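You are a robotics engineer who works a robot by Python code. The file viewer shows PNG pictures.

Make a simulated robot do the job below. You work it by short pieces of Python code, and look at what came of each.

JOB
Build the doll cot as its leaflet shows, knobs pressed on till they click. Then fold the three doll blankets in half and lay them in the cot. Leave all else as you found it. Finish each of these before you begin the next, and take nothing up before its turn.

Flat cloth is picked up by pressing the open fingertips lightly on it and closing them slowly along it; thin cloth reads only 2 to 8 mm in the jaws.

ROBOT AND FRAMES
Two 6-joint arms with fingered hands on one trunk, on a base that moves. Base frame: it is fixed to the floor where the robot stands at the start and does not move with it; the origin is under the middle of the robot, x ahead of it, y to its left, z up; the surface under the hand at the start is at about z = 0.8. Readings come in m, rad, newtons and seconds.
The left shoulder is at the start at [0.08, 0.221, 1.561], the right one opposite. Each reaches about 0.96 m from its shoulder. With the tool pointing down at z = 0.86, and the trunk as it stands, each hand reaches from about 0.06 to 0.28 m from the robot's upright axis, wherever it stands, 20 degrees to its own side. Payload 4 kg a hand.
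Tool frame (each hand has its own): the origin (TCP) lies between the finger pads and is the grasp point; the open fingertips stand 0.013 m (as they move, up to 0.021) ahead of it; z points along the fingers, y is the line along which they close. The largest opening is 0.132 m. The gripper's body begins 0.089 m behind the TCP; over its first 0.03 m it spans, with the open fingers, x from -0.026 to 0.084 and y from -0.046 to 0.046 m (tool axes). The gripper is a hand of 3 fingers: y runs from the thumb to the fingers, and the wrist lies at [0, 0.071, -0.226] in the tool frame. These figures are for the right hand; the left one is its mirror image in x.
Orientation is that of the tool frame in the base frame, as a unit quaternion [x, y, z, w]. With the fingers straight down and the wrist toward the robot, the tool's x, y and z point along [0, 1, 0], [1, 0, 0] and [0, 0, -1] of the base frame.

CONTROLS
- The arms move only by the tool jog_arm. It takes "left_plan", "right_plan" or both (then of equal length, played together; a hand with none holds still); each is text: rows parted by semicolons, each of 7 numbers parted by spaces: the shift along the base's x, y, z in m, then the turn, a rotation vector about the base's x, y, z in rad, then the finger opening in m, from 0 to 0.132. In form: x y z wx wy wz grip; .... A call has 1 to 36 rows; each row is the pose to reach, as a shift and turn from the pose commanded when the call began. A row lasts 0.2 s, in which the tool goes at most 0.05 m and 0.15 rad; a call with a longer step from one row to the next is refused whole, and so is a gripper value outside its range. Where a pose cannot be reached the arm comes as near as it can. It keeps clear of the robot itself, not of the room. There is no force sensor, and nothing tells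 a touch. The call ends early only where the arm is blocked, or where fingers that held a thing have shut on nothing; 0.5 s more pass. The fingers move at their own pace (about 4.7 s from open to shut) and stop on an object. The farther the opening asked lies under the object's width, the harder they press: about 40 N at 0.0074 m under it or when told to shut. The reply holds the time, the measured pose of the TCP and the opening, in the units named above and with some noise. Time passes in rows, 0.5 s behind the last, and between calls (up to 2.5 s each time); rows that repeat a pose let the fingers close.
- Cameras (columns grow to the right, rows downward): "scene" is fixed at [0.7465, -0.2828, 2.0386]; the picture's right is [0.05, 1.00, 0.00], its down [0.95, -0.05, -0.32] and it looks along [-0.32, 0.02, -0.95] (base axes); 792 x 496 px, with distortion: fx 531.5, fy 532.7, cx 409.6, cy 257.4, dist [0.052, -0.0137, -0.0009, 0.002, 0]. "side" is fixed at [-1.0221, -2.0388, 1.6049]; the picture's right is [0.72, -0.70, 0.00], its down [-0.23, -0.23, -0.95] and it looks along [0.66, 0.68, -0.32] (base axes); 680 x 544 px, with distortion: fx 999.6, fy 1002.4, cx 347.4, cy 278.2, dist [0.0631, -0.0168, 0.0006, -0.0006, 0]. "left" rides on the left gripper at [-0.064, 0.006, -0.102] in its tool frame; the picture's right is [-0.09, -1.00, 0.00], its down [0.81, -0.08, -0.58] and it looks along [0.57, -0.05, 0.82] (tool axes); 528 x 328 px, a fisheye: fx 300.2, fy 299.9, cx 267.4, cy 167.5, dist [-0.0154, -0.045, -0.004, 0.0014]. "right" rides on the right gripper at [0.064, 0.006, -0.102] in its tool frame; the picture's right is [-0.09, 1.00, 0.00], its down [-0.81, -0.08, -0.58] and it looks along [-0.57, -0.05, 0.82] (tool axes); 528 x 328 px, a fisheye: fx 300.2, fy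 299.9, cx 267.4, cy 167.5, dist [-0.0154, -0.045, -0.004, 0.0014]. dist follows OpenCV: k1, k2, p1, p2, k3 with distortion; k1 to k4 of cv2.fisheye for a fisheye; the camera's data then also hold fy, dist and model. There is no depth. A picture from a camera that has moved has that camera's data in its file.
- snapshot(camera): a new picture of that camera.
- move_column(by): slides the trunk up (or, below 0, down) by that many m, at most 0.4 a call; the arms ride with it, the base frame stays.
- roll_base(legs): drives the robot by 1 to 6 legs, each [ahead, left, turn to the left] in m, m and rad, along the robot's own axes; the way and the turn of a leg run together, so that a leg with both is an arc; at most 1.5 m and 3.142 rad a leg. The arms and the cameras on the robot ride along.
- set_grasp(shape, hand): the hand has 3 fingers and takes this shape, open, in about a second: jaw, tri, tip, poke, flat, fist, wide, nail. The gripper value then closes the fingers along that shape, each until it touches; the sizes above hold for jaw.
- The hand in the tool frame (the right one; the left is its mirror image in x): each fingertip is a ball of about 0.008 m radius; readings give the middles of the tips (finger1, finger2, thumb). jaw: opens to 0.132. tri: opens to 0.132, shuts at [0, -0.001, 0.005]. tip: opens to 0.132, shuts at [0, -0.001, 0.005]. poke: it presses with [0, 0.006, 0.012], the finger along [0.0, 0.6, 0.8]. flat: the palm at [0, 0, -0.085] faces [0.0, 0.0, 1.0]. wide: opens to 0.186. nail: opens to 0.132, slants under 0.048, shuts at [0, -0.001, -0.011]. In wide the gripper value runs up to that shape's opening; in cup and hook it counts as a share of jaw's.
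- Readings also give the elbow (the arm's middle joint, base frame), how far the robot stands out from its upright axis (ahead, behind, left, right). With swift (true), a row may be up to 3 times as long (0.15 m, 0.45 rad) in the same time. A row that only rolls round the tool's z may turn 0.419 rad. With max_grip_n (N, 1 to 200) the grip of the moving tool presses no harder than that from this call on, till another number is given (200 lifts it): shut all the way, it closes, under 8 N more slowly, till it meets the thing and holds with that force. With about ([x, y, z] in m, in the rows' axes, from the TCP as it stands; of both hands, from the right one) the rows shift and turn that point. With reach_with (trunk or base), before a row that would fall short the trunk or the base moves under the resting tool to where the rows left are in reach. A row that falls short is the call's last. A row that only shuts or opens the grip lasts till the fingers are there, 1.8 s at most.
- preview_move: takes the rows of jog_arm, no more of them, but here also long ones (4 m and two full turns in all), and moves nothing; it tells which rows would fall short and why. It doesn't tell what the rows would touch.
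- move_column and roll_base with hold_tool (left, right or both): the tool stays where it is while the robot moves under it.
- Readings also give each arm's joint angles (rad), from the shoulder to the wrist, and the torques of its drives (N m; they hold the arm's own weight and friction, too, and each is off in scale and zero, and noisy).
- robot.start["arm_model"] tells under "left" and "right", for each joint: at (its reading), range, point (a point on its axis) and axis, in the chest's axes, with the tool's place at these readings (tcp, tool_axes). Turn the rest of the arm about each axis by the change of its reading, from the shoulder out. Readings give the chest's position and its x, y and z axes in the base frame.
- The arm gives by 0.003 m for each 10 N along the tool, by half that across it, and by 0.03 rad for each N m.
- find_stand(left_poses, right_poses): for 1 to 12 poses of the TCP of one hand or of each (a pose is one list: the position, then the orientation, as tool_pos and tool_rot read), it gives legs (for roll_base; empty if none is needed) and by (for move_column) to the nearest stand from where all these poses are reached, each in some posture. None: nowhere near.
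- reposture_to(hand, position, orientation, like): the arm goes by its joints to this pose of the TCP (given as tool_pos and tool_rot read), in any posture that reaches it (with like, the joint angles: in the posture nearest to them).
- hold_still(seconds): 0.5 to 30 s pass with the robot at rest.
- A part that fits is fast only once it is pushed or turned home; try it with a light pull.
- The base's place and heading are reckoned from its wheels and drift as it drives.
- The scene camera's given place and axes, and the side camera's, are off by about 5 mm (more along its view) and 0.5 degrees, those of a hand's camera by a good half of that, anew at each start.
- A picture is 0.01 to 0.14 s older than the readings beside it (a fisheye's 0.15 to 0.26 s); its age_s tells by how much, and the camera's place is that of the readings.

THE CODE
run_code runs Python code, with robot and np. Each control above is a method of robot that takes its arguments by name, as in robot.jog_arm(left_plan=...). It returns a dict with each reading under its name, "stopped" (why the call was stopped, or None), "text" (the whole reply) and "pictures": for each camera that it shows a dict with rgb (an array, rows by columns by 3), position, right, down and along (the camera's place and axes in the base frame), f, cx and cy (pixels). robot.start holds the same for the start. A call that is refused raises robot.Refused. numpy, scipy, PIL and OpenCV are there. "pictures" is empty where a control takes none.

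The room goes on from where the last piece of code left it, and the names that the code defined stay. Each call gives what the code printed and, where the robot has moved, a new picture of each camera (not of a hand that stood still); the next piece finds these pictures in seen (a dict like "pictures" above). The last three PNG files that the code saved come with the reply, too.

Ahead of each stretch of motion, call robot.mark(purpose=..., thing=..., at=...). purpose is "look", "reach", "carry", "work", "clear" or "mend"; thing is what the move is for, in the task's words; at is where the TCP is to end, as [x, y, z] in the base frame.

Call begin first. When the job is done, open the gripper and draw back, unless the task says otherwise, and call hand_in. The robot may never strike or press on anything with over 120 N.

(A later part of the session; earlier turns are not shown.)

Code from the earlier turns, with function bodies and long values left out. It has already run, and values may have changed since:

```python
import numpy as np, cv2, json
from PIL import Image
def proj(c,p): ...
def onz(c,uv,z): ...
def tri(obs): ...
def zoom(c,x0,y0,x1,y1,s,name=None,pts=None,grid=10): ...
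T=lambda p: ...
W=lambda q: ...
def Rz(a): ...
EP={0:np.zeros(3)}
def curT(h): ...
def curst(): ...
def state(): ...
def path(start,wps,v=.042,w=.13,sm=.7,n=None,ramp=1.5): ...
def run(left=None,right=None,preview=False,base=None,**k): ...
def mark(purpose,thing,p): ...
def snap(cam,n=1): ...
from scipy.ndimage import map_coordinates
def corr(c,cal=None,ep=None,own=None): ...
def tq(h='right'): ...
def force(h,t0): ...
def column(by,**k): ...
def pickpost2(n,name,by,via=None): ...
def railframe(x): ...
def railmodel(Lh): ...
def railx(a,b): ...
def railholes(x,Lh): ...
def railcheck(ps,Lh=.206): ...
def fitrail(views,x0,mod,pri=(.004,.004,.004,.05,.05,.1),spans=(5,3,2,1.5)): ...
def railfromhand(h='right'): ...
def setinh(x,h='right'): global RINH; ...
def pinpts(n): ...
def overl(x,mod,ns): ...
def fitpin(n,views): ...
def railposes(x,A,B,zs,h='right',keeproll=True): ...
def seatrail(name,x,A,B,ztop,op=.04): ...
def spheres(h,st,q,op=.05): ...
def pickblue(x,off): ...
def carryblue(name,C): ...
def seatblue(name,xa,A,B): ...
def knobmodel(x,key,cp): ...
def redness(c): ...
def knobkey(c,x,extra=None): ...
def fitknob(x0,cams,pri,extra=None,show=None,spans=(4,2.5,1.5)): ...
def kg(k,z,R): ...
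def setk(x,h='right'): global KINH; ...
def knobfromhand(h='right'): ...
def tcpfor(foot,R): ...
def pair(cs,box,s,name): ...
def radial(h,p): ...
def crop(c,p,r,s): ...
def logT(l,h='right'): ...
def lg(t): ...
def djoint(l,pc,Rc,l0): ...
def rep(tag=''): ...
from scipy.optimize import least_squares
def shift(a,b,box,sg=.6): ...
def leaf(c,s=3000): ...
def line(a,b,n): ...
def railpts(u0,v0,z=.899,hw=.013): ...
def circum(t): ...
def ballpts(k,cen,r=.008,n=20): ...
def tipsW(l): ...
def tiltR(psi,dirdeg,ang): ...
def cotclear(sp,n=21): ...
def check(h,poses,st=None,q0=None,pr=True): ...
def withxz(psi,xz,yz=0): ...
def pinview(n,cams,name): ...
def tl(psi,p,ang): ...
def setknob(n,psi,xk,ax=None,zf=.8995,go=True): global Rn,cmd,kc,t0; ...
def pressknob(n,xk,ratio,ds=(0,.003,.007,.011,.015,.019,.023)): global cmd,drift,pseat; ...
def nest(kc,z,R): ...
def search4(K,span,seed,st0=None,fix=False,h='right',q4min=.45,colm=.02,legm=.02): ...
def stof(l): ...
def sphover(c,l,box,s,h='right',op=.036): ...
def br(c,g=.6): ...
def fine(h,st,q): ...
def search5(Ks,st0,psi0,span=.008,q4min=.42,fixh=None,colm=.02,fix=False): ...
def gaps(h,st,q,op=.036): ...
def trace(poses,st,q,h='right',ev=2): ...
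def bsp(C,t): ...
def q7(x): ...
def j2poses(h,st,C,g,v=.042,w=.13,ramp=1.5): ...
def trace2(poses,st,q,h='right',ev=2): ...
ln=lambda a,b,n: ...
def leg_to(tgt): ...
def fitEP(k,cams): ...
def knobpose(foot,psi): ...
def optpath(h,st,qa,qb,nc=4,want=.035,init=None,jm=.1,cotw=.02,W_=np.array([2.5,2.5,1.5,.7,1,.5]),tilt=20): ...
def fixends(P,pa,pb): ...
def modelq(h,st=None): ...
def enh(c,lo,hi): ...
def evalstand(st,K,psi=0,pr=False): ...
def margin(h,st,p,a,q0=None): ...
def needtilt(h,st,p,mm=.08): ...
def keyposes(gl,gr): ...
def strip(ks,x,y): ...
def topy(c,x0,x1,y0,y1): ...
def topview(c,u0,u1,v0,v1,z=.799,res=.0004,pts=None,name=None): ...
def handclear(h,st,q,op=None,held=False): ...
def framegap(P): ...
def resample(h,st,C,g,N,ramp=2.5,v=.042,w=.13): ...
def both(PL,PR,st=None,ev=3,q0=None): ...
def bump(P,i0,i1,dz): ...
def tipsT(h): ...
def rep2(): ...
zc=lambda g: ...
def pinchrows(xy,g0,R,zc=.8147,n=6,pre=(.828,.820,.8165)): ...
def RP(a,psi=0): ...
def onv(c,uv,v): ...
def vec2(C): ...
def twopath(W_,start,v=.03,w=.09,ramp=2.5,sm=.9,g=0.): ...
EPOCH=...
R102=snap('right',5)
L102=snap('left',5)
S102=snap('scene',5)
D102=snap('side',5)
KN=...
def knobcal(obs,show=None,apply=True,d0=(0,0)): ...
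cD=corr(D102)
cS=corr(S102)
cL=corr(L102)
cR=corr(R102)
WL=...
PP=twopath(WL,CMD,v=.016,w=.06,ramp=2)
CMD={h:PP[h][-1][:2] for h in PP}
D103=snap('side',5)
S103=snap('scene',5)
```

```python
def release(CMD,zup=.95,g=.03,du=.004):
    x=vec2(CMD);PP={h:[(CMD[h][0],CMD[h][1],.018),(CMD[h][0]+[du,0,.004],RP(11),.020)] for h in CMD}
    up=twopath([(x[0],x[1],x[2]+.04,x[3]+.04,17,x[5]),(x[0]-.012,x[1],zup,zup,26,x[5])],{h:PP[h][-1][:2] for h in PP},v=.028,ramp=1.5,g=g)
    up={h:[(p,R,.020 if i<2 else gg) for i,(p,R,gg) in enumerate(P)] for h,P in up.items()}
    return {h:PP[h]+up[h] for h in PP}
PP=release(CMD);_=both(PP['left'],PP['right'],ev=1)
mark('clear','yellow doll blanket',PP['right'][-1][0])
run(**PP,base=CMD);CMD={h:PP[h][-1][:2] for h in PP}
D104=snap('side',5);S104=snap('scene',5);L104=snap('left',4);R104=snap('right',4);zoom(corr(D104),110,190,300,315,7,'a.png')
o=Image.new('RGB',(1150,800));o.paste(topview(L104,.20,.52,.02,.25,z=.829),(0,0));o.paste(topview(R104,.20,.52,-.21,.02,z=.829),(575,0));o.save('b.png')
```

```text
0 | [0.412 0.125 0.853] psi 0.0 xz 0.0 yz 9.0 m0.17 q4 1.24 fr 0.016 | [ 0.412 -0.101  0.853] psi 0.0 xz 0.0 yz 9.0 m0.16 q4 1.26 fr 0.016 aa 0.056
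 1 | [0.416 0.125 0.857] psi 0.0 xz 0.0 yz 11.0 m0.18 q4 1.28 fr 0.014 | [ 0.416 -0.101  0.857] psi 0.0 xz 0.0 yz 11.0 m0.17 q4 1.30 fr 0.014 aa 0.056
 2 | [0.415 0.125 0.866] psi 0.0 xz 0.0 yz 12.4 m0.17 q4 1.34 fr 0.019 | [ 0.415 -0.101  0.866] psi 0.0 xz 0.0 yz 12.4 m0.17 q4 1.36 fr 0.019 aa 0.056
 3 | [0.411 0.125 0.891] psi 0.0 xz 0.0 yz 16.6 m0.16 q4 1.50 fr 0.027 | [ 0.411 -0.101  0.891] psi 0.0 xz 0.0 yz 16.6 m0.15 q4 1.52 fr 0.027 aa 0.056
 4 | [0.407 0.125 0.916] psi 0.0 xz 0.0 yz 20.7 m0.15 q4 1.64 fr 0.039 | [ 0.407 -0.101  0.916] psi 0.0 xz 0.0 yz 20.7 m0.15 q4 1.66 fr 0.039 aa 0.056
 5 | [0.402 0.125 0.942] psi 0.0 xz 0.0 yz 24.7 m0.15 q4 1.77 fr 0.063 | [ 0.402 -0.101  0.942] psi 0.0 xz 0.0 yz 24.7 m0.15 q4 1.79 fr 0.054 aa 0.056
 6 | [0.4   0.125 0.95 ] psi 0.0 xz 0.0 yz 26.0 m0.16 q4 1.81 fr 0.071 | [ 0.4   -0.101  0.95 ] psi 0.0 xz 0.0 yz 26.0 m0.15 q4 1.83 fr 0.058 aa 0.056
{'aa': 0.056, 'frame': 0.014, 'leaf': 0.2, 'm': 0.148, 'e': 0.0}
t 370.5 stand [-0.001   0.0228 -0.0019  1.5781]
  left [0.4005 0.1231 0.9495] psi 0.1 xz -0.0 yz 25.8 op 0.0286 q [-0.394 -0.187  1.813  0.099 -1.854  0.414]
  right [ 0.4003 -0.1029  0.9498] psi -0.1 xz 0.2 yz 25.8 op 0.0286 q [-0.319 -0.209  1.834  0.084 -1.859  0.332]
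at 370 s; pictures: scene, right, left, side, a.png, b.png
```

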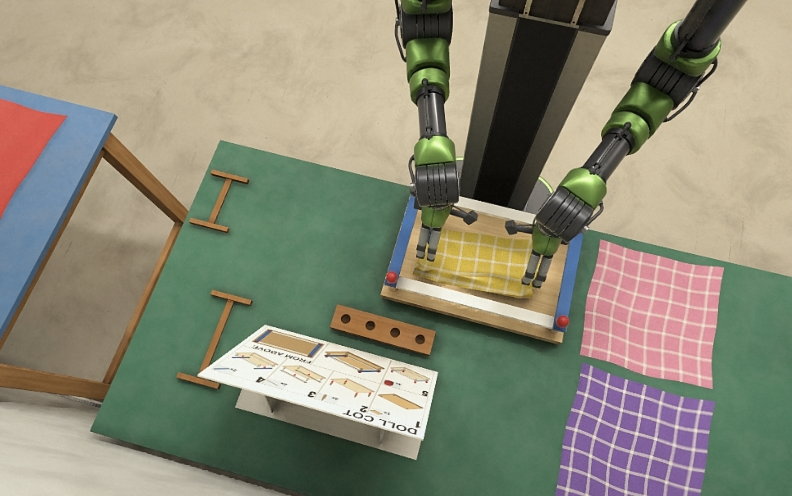

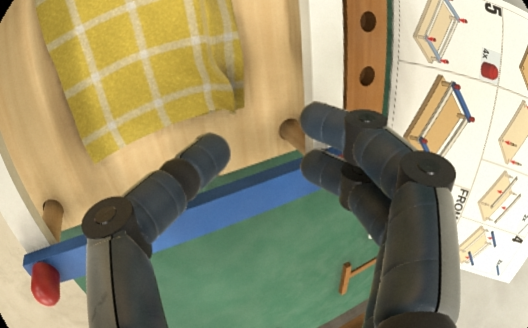

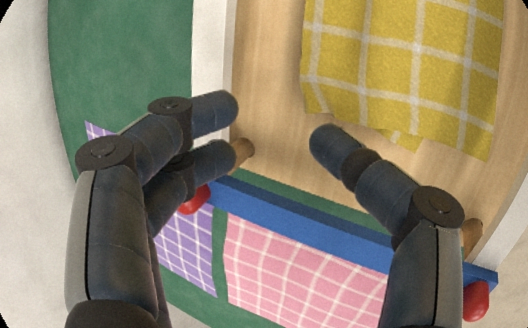

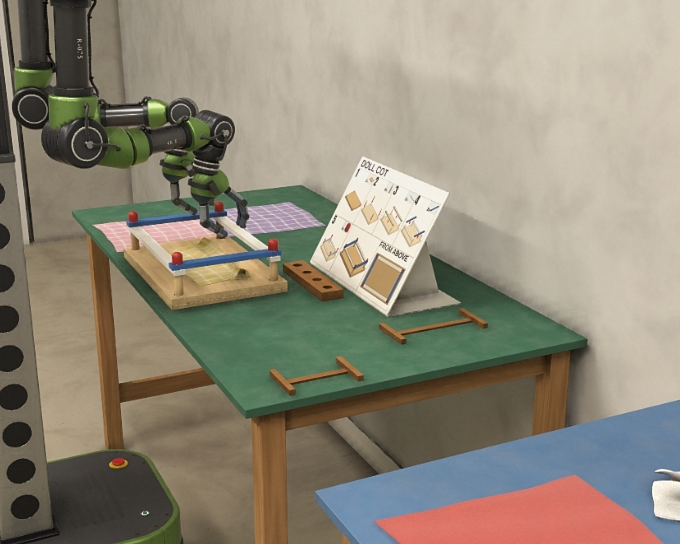

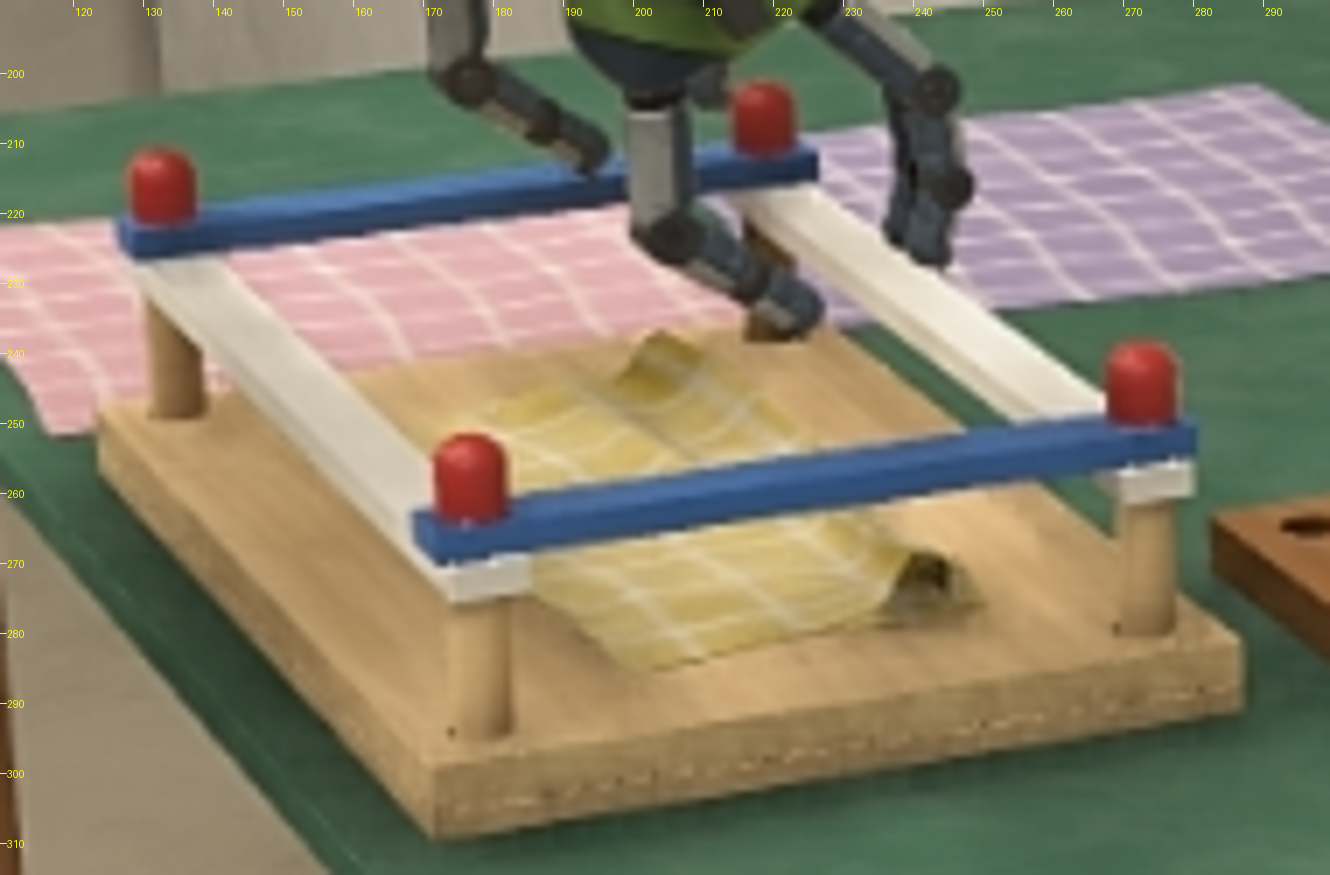

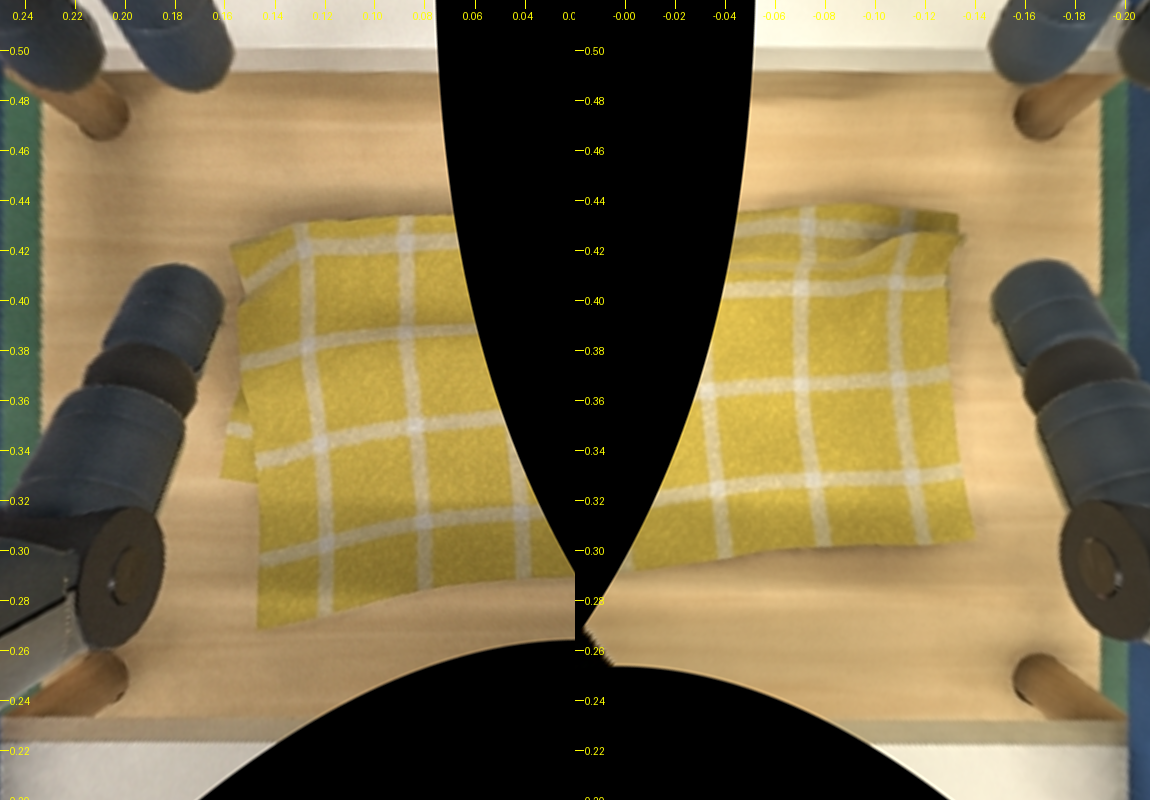

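```python
pS=np.array([.360,.118,.8448]);RS=RP(7)
P=path(CMD['left']+(.016,),[(pS+[0,0,.035],RP(15),.016),(pS+[0,0,.004],RS,.016)],v=.025,w=.07,ramp=1.5)+[(pS+[0,0,.001],RS,.016),(pS,RS,.016)]
n0=len(P);P+=[(pS+[d,d*.15,0],RS,.016) for d in(.003,.008,.014,.020,.025)]
_=both(P,[CMD['right']+(.03,)],ev=2)
mark('mend','yellow doll blanket',pS+[.05,.008,0])
run(left=P,base={'left':CMD['left']});CMD['left']=P[-1][:2];print(curT('left')[0]-CMD['left'][0])
L105=snap('left',4);D105=snap('side',5);zoom(corr(D105),110,190,300,315,7,'a.png');topview(L105,.22,.50,.04,.22,z=.829,res=.0003,name='b.png',pts=tipsT('left'))
```

```text
0 | [0.396 0.124 0.943] psi 0.0 xz 0.0 yz 25.0 m0.16 q4 1.79 fr 0.068 | [ 0.4   -0.101  0.95 ] psi 0.0 xz 0.0 yz 26.0 m0.15 q4 1.83 fr 0.058 aa 0.056
 2 | [0.374 0.12  0.903] psi 0.0 xz 0.0 yz 18.7 m0.16 q4 1.65 fr 0.056 | [ 0.4   -0.101  0.95 ] psi 0.0 xz 0.0 yz 26.0 m0.15 q4 1.83 fr 0.058 aa 0.062
 4 | [0.361 0.118 0.868] psi 0.0 xz -0.0 yz 11.9 m0.16 q4 1.48 fr 0.038 | [ 0.4   -0.101  0.95 ] psi 0.0 xz 0.0 yz 26.0 m0.15 q4 1.83 fr 0.058 aa 0.078
 6 | [0.36  0.118 0.849] psi 0.0 xz 0.0 yz 7.0 m0.15 q4 1.34 fr 0.037 | [ 0.4   -0.101  0.95 ] psi 0.0 xz 0.0 yz 26.0 m0.15 q4 1.83 fr 0.058 aa 0.090
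 8 | [0.36  0.118 0.845] psi 0.0 xz 0.0 yz 7.0 m0.16 q4 1.33 fr 0.037 | [ 0.4   -0.101  0.95 ] psi 0.0 xz 0.0 yz 26.0 m0.15 q4 1.83 fr 0.058 aa 0.092
10 | [0.368 0.119 0.845] psi 0.0 xz 0.0 yz 7.0 m0.16 q4 1.30 fr 0.045 | [ 0.4   -0.101  0.95 ] psi 0.0 xz 0.0 yz 26.0 m0.15 q4 1.83 fr 0.058 aa 0.093
12 | [0.38  0.121 0.845] psi 0.0 xz 0.0 yz 7.0 m0.16 q4 1.27 fr 0.040 | [ 0.4   -0.101  0.95 ] psi 0.0 xz 0.0 yz 26.0 m0.15 q4 1.83 fr 0.058 aa 0.095
13 | [0.385 0.122 0.845] psi 0.0 xz 0.0 yz 7.0 m0.16 q4 1.26 fr 0.035 | [ 0.4   -0.101  0.95 ] psi 0.0 xz 0.0 yz 26.0 m0.15 q4 1.83 fr 0.058 aa 0.096
{'aa': 0.056, 'frame': 0.035, 'leaf': 0.253, 'm': 0.147, 'e': 0.0}
t 373.8 stand [-0.001   0.0225 -0.0019  1.5781]
  left [0.3844 0.1194 0.8462] psi 0.0 xz -0.1 yz 6.8 op 0.0153 q [-0.339  0.031  1.276  0.192 -1.854  0.34 ]
  right [ 0.3998 -0.1029  0.95  ] psi -0.1 xz 0.3 yz 25.9 op 0.0286 q [-0.319 -0.209  1.836  0.084 -1.859  0.332]
[-0.0006 -0.0024  0.0014]
at 374 s; pictures: scene, left, side, a.png, b.png
```

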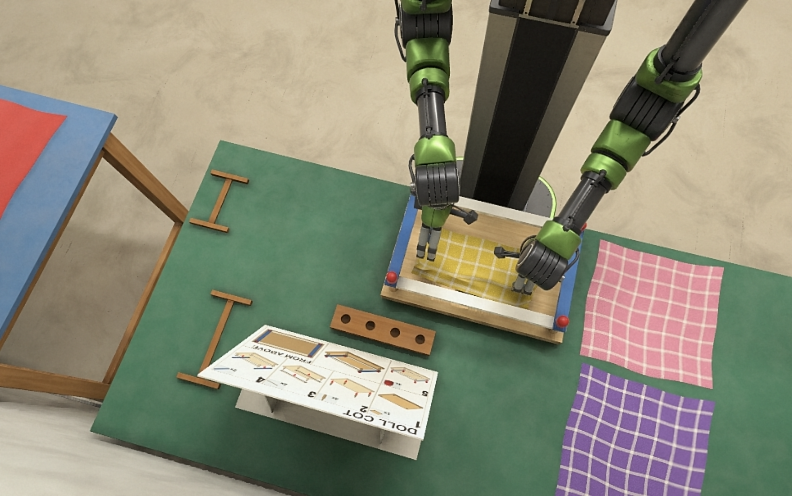

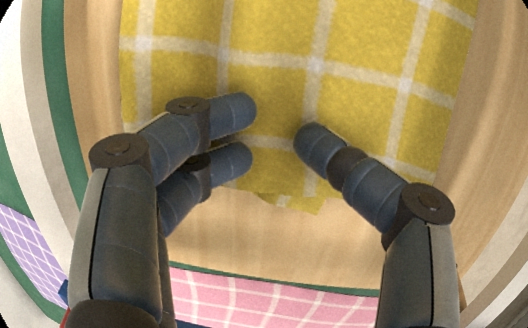

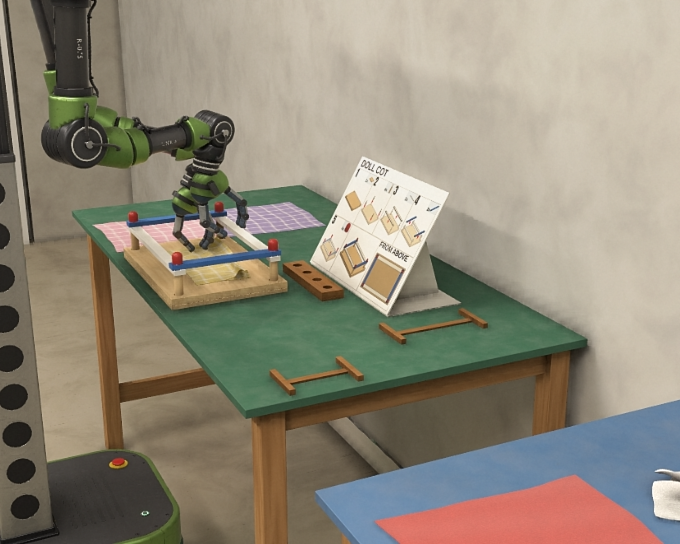

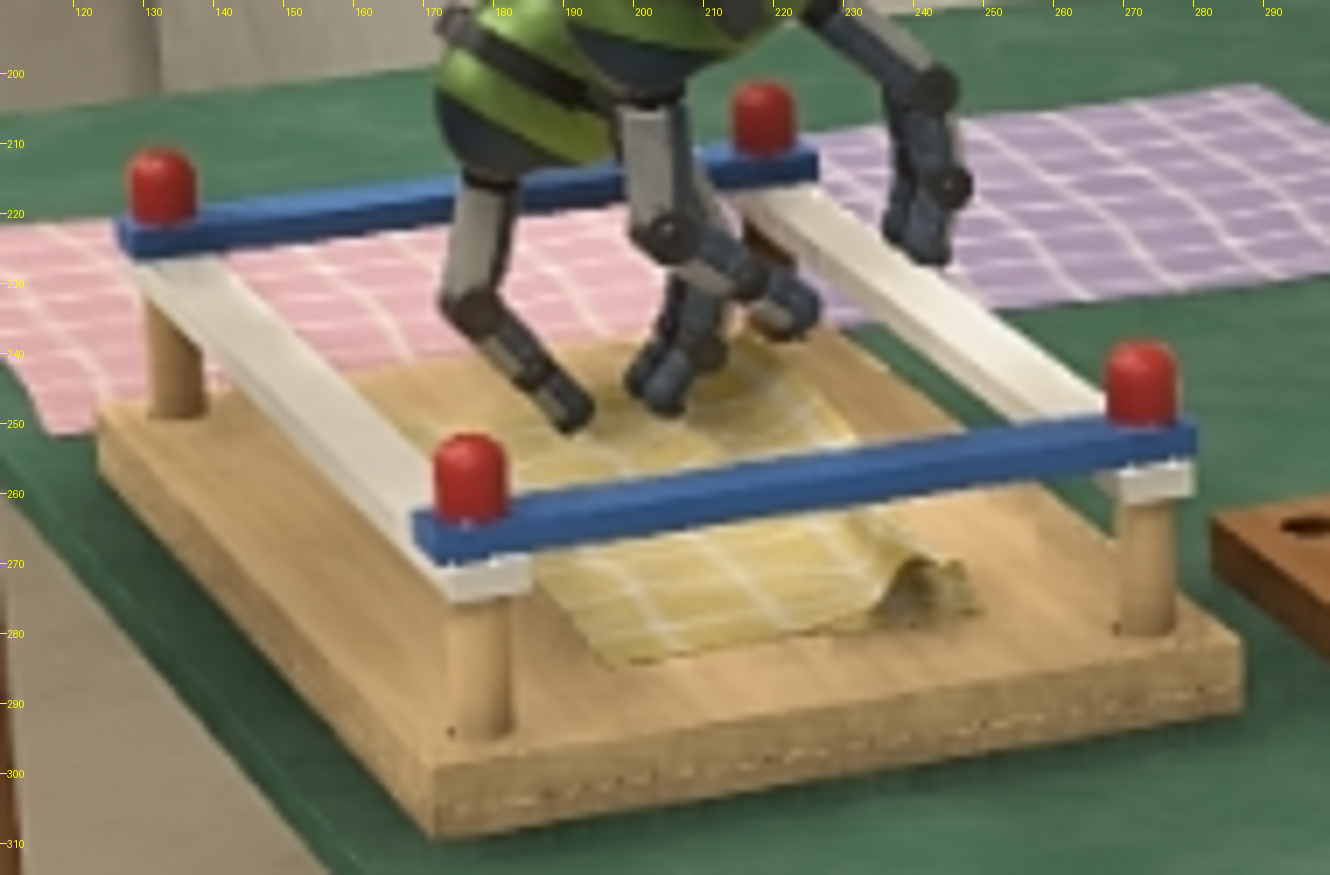

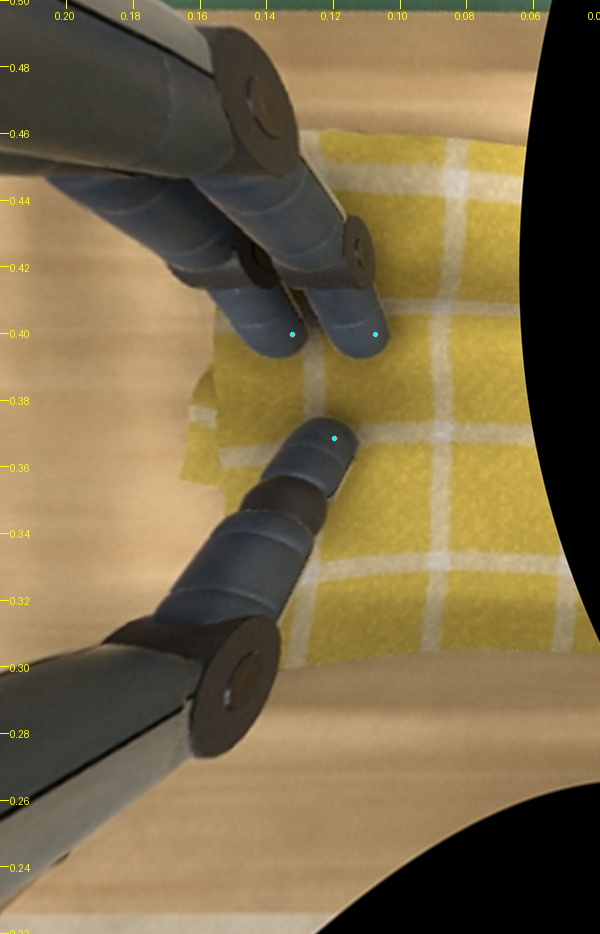

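```python
import inspect
D106=snap('scene',6);L106=snap('left',4);R106=snap('right',4);S106=snap('side',4)
topview(D106,.18,.56,-.24,.28,z=.83,res=.0005,name='a.png')
zoom(L106,0,0,528,328,2,'b.png',grid=50)
zoom(R106,0,0,528,328,2,'c.png',grid=50)
```

```text
at 374 s; pictures: a.png, b.png, c.png
```

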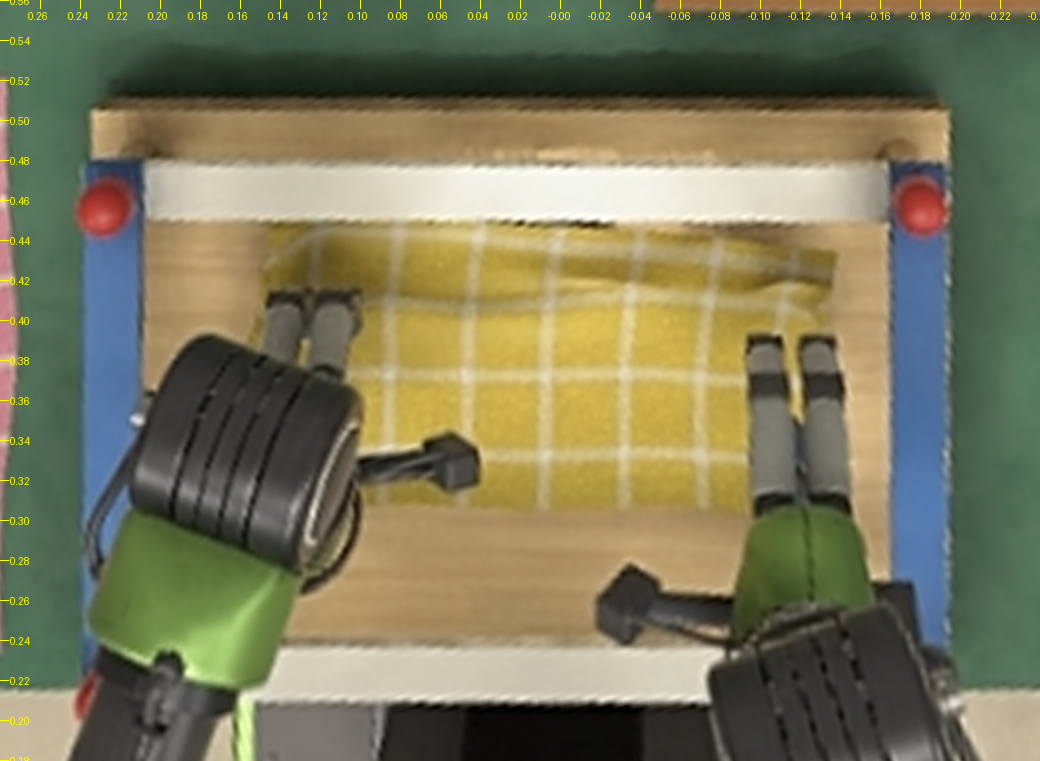

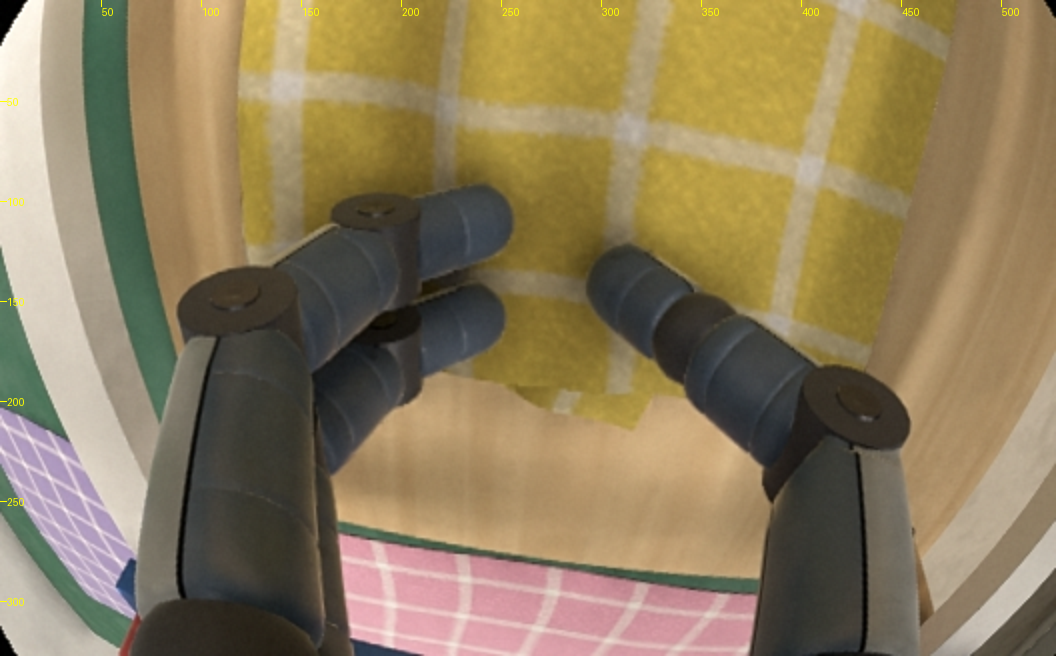

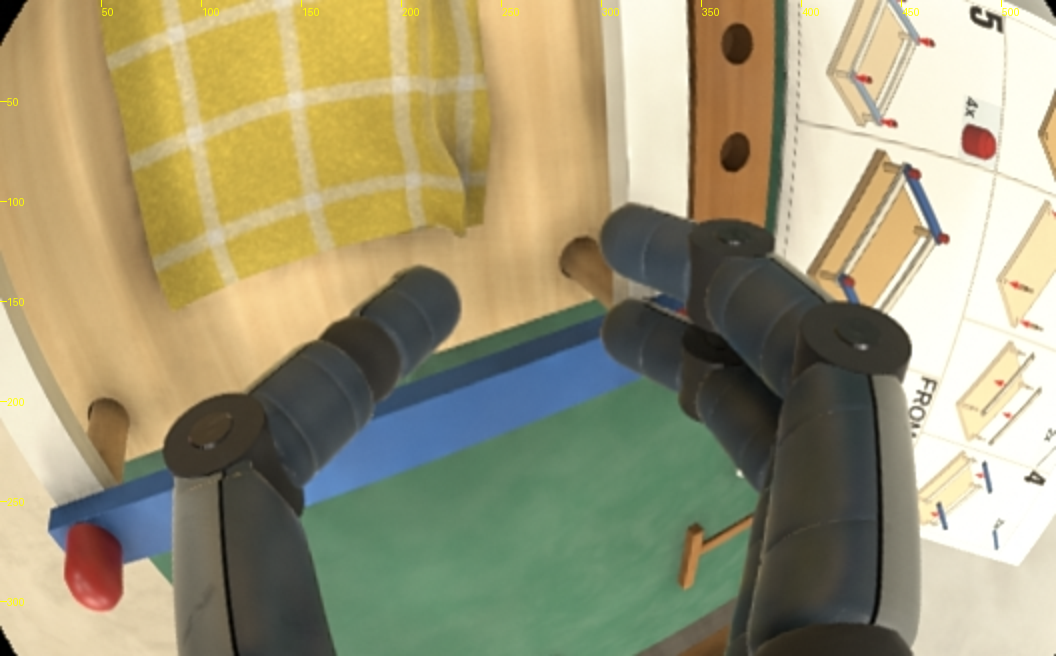

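```python
topview(L106,.27,.48,.06,.20,z=.827,res=.0002,name='a.png')
topview(R106,.27,.48,-.17,-.03,z=.829,res=.0002,name='b.png')
print(tipsT('left').round(4), curT('left')[0])
cc=corr(S106);p=proj(cc,W(np.array([[.36,.02,.83]])));print(p)
x,y=p.astype(int);zoom(S106,x-110,y-70,x+110,y+50,5,'c.png',grid=20)
```

```text
[[0.3998 0.1075 0.8432]
 [0.3997 0.1324 0.8435]
 [0.3685 0.1197 0.8403]] [0.3844 0.1194 0.8462]
[199.4229 261.3041]
at 374 s; pictures: a.png, b.png, c.png
```

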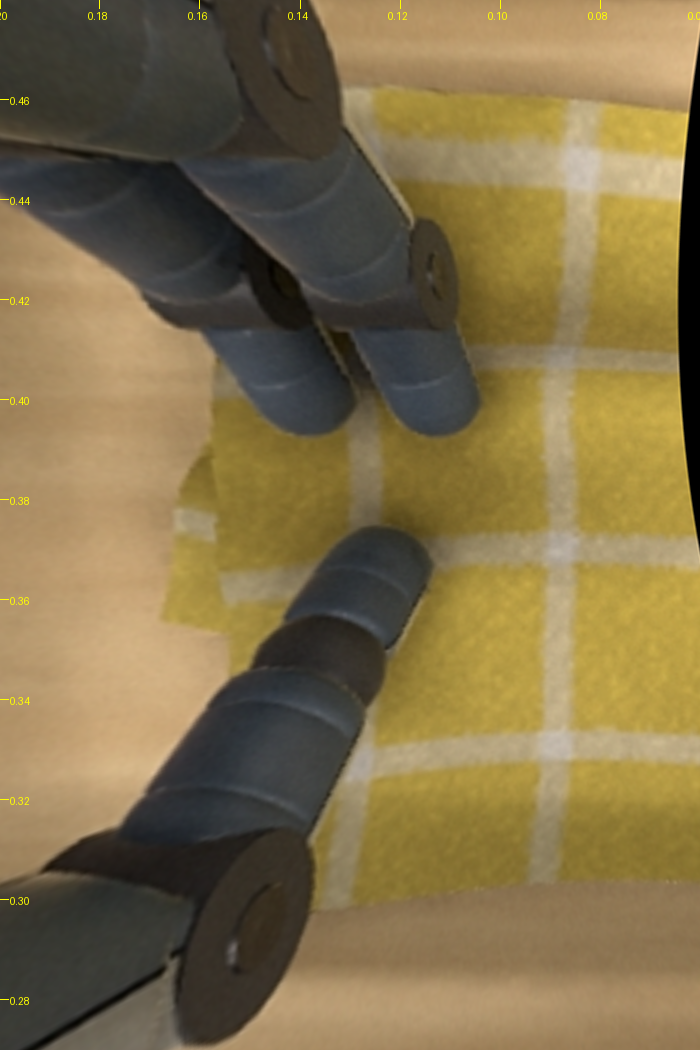

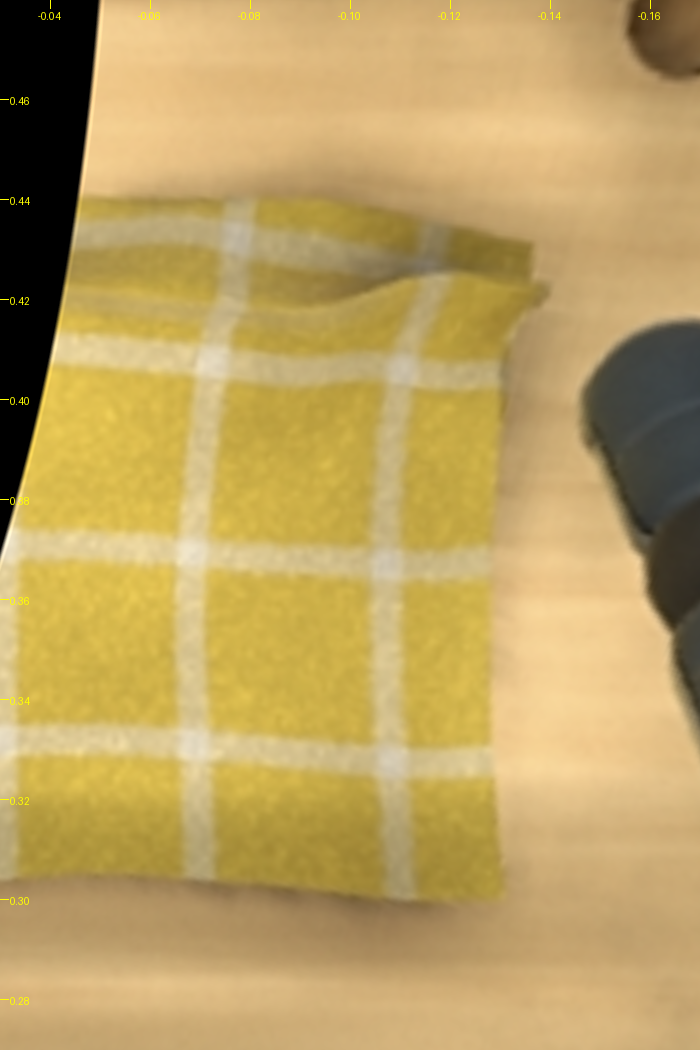

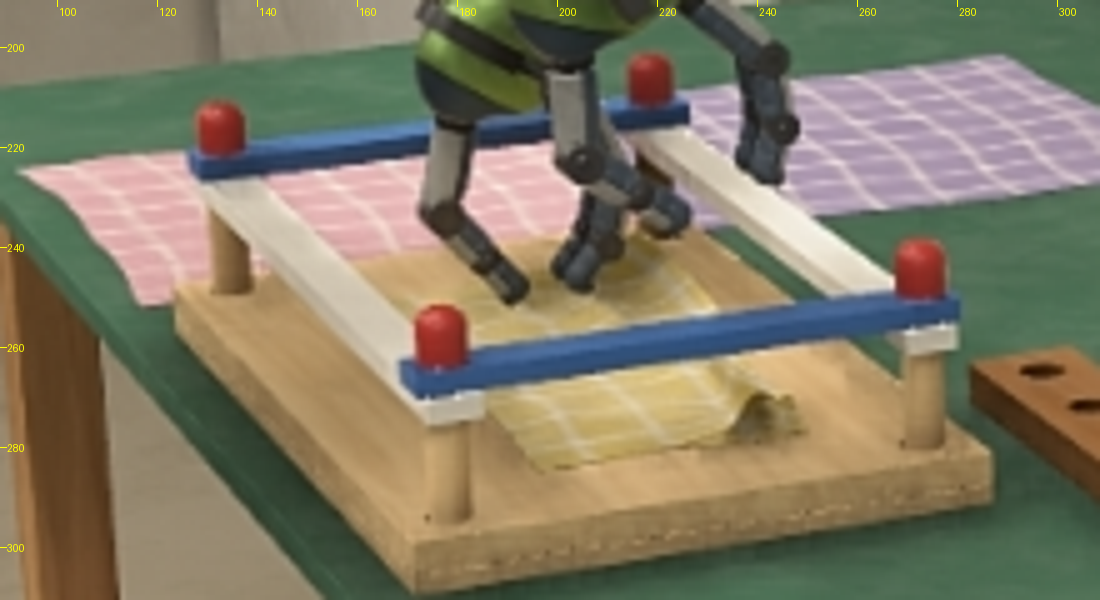

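```python
st=curst()
g=.016
A=[(np.array([.380,.124,.853]),RP(9),g),(np.array([.360,.133,.858]),RP(12),g),(np.array([.340,.140,.857]),RP(14.5),g),(np.array([.334,.142,.851]),RP(15),g),(np.array([.334,.142,.846]),RP(15),g),(np.array([.334,.142,.8432]),RP(15),g)]
q=both(A+[(np.array([.364,.142,.8432]),RP(15),g)],[CMD['right']],ev=1)
run(left=A,preview=True,base=CMD)
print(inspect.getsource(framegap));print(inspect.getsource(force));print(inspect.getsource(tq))
```

```text
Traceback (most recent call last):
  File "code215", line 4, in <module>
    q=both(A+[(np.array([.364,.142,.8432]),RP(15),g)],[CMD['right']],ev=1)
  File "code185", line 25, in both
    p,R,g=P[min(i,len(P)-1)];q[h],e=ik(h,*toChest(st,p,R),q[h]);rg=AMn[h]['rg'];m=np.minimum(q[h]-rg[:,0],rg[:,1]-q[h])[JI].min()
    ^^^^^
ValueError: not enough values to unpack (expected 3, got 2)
at 374 s; pictures: none, as the robot has not moved
```

```python
print(CMD)
q=both(A+[(np.array([.364,.142,.8432]),RP(15),g)],[tuple(CMD['right'][:2])+(.03,)],ev=1)
run(left=A,preview=True,base=CMD)
```

```text
{'left': (array([0.385 , 0.1217, 0.8448]), array([[ 0.    ,  0.9925,  0.1219],
       [ 1.    ,  0.    ,  0.    ],
       [ 0.    ,  0.1219, -0.9925]])), 'right': (array([ 0.4  , -0.101,  0.95 ]), array([[ 0.    ,  0.8988,  0.4384],
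       [ 1.    ,  0.    ,  0.    ],
       [ 0.    ,  0.4384, -0.8988]]))}
 0 | [0.38  0.124 0.853] psi 0.0 xz 0.0 yz 9.0 m0.16 q4 1.34 fr 0.044 | [ 0.4   -0.101  0.95 ] psi 0.0 xz 0.0 yz 26.0 m0.15 q4 1.82 fr 0.058 aa 0.091
 1 | [0.36  0.133 0.858] psi 0.0 xz 0.0 yz 12.0 m0.18 q4 1.46 fr 0.035 | [ 0.4   -0.101  0.95 ] psi 0.0 xz 0.0 yz 26.0 m0.15 q4 1.82 fr 0.058 aa 0.096
 2 | [0.34  0.14  0.857] psi 0.0 xz 0.0 yz 14.5 m0.23 q4 1.54 fr 0.013 | [ 0.4   -0.101  0.95 ] psi 0.0 xz 0.0 yz 26.0 m0.15 q4 1.82 fr 0.058 aa 0.107
 3 | [0.334 0.142 0.851] psi 0.0 xz 0.0 yz 15.0 m0.26 q4 1.53 fr 0.006 | [ 0.4   -0.101  0.95 ] psi 0.0 xz 0.0 yz 26.0 m0.15 q4 1.82 fr 0.058 aa 0.113
 4 | [0.334 0.142 0.846] psi 0.0 xz 0.0 yz 15.0 m0.27 q4 1.51 fr 0.006 | [ 0.4   -0.101  0.95 ] psi 0.0 xz 0.0 yz 26.0 m0.15 q4 1.82 fr 0.058 aa 0.112
 5 | [0.334 0.142 0.843] psi 0.0 xz 0.0 yz 15.0 m0.28 q4 1.50 fr 0.006 | [ 0.4   -0.101  0.95 ] psi 0.0 xz 0.0 yz 26.0 m0.15 q4 1.82 fr 0.058 aa 0.111
 6 | [0.364 0.142 0.843] psi 0.0 xz 0.0 yz 15.0 m0.27 q4 1.43 fr 0.032 | [ 0.4   -0.101  0.95 ] psi 0.0 xz 0.0 yz 26.0 m0.15 q4 1.82 fr 0.058 aa 0.110
{'aa': 0.091, 'frame': 0.006, 'leaf': 0.253, 'm': 0.152, 'e': 0.0}
every row is in reach
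at 374 s; pictures: scene, side
```

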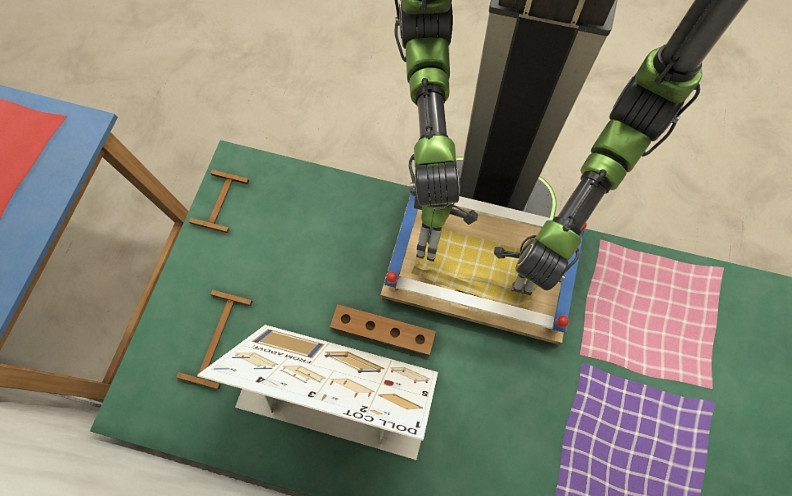

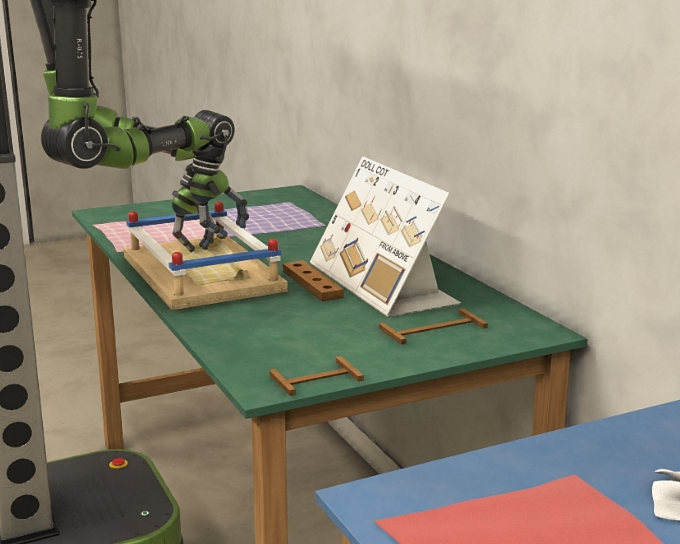

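```python
g=.016
A=[(np.array([.380,.124,.853]),RP(9),g),(np.array([.360,.133,.858]),RP(12),g),(np.array([.341,.141,.857]),RP(14.5),g),(np.array([.335,.143,.851]),RP(15),g),(np.array([.335,.143,.846]),RP(15),g),(np.array([.335,.143,.8432]),RP(15),g),(np.array([.335,.143,.8432]),RP(15),g)]
A+=[(np.array([u,.143,.8432]),RP(15),g) for u in(.339,.346,.353,.359)]
mark('mend','yellow doll blanket',A[-1][0])
r=run(left=A,base=CMD);CMD['left']=A[-1][:2]
print(r['stopped']);print(tipsT('left').round(4))
L107=snap('left',4);D107=snap('scene',6)
topview(L107,.27,.48,.06,.20,z=.827,res=.0002,name='a.png')
topview(D107,.18,.56,-.24,.28,z=.83,res=.0005,name='b.png')
```

```text
t 376.4 stand [-0.0025  0.0225 -0.0019  1.5782]
  left [0.357  0.1405 0.847 ] psi -0.2 xz 0.2 yz 14.6 op 0.016 q [-0.342 -0.14   1.47   0.143 -1.751  0.34 ]
  right [ 0.3993 -0.1028  0.9498] psi -0.1 xz 0.2 yz 25.8 op 0.0286 q [-0.319 -0.209  1.833  0.084 -1.857  0.333]
None
[[0.3738 0.1283 0.8453]
 [0.3725 0.1534 0.8464]
 [0.3421 0.1408 0.839 ]]
at 376 s; pictures: scene, left, side, a.png, b.png
```

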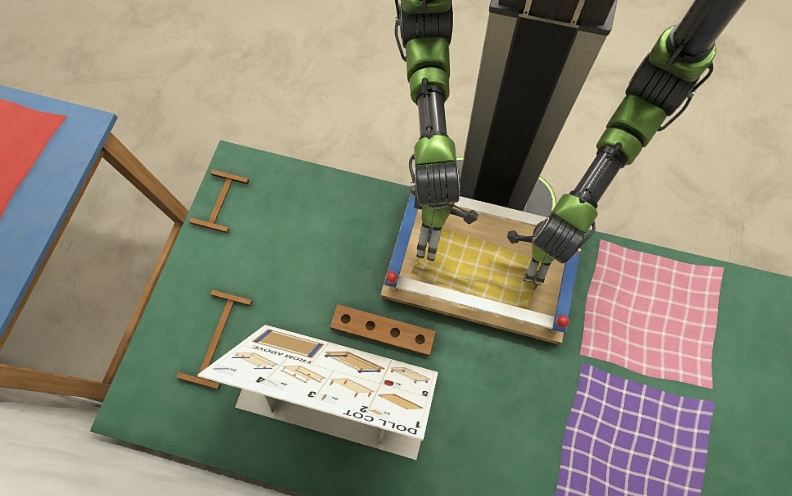

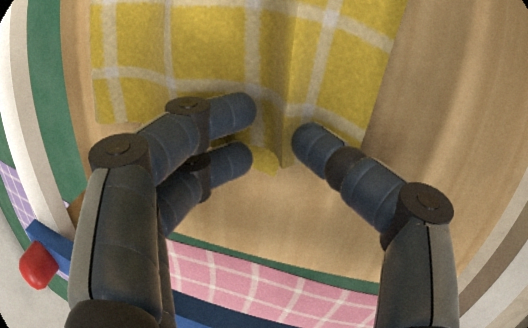

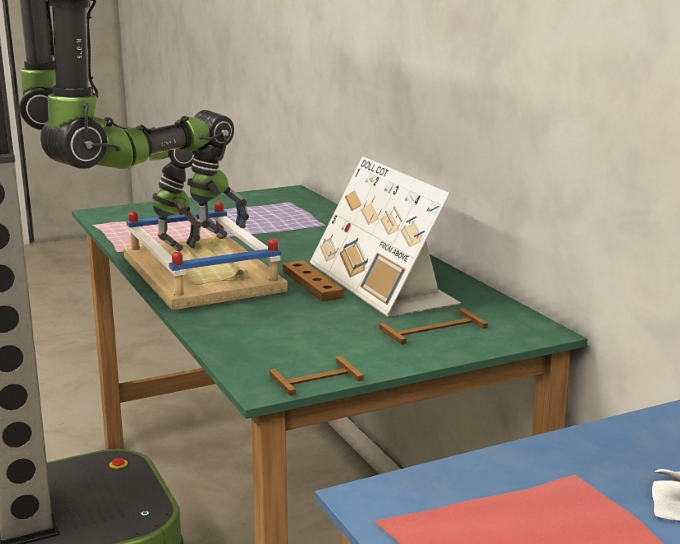

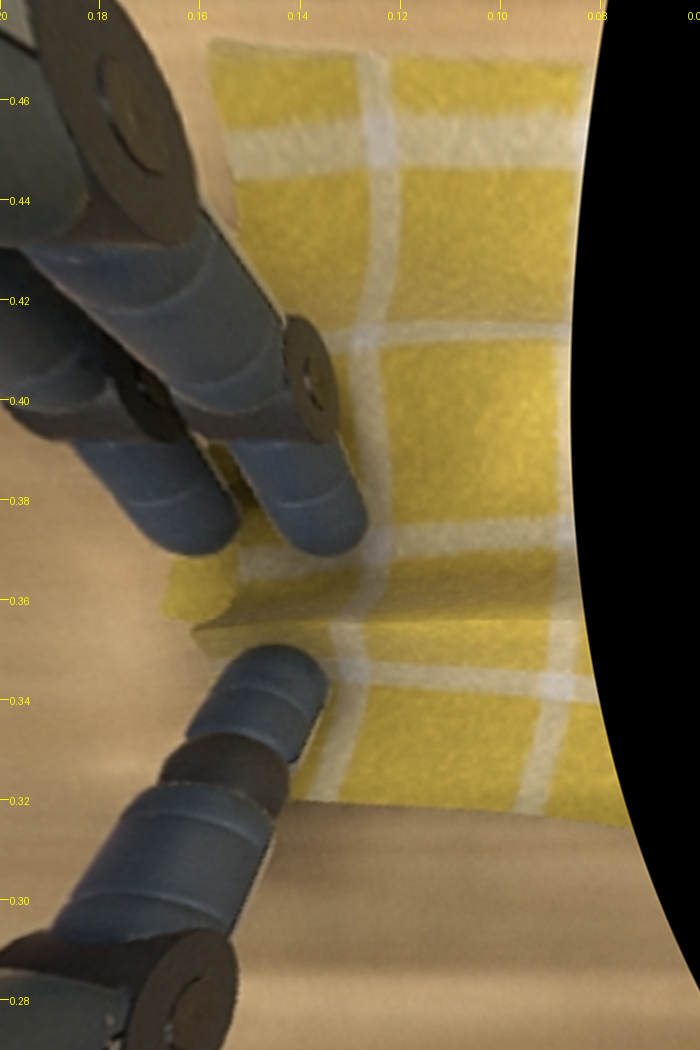

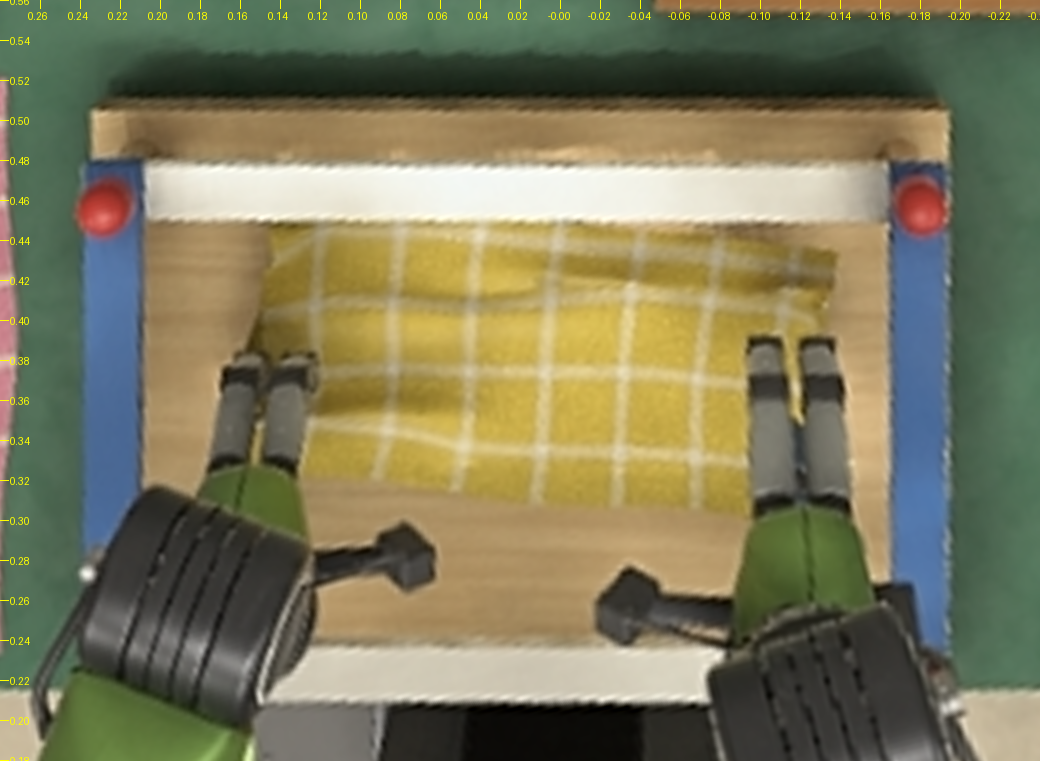

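```python
A=[(np.array([.359,.144,.853]),RP(15),g),(np.array([.362,.151,.864]),RP(15),g),(np.array([.372,.162,.868]),RP(15),g),(np.array([.381,.166,.863]),RP(15),g),(np.array([.383,.166,.856]),RP(15),g)]
q=both(A+[(np.array([.383,.166,.8435]),RP(15),g),(np.array([.35,.166,.8435]),RP(15),g)],[tuple(CMD['right'][:2])+(.03,)],ev=1)
mark('mend','yellow doll blanket',A[-1][0])
r=run(left=A,base=CMD);CMD['left']=A[-1][:2]
print(r['stopped']);print(tipsT('left').round(4))
L108=snap('left',4);D108=snap('scene',6)
topview(L108,.27,.48,.06,.20,z=.827,res=.0002,name='a.png',pts=[tipsT('left')[2]])
topview(D108,.18,.56,-.24,.28,z=.83,res=.0005,name='b.png')
```

```text
0 | [0.359 0.144 0.853] psi 0.0 xz 0.0 yz 15.0 m0.24 q4 1.48 fr 0.031 | [ 0.4   -0.101  0.95 ] psi 0.0 xz 0.0 yz 26.0 m0.15 q4 1.82 fr 0.058 aa 0.109
 1 | [0.362 0.151 0.864] psi 0.0 xz 0.0 yz 15.0 m0.21 q4 1.52 fr 0.026 | [ 0.4   -0.101  0.95 ] psi 0.0 xz 0.0 yz 26.0 m0.15 q4 1.82 fr 0.058 aa 0.107
 2 | [0.372 0.162 0.868] psi 0.0 xz 0.0 yz 15.0 m0.19 q4 1.52 fr 0.015 | [ 0.4   -0.101  0.95 ] psi 0.0 xz 0.0 yz 26.0 m0.15 q4 1.82 fr 0.058 aa 0.114
 3 | [0.381 0.166 0.863] psi 0.0 xz 0.0 yz 15.0 m0.20 q4 1.48 fr 0.011 | [ 0.4   -0.101  0.95 ] psi 0.0 xz 0.0 yz 26.0 m0.15 q4 1.82 fr 0.058 aa 0.119
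 4 | [0.383 0.166 0.856] psi 0.0 xz 0.0 yz 15.0 m0.22 q4 1.45 fr 0.011 | [ 0.4   -0.101  0.95 ] psi 0.0 xz 0.0 yz 26.0 m0.15 q4 1.82 fr 0.058 aa 0.123
 5 | [0.383 0.166 0.844] psi 0.0 xz 0.0 yz 15.0 m0.26 q4 1.40 fr 0.008 | [ 0.4   -0.101  0.95 ] psi 0.0 xz 0.0 yz 26.0 m0.15 q4 1.82 fr 0.058 aa 0.130
 6 | [0.35  0.166 0.844] psi 0.0 xz 0.0 yz 15.0 m0.27 q4 1.48 fr 0.008 | [ 0.4   -0.101  0.95 ] psi 0.0 xz 0.0 yz 26.0 m0.15 q4 1.82 fr 0.058 aa 0.133
{'aa': 0.107, 'frame': 0.008, 'leaf': 0.253, 'm': 0.152, 'e': 0.0}
t 378.0 stand [-0.0012  0.0228 -0.0019  1.5781]
  left [0.3824 0.1646 0.8561] psi -0.2 xz 0.3 yz 14.9 op 0.0167 q [-0.248 -0.106  1.468  0.103 -1.787  0.251]
  right [ 0.3998 -0.1026  0.9499] psi -0.1 xz 0.2 yz 25.8 op 0.0286 q [-0.321 -0.209  1.836  0.084 -1.859  0.333]
None
[[0.3992 0.1525 0.8545]
 [0.3979 0.1776 0.8556]
 [0.3675 0.165  0.848 ]]
at 378 s; pictures: scene, left, side, a.png, b.png
```

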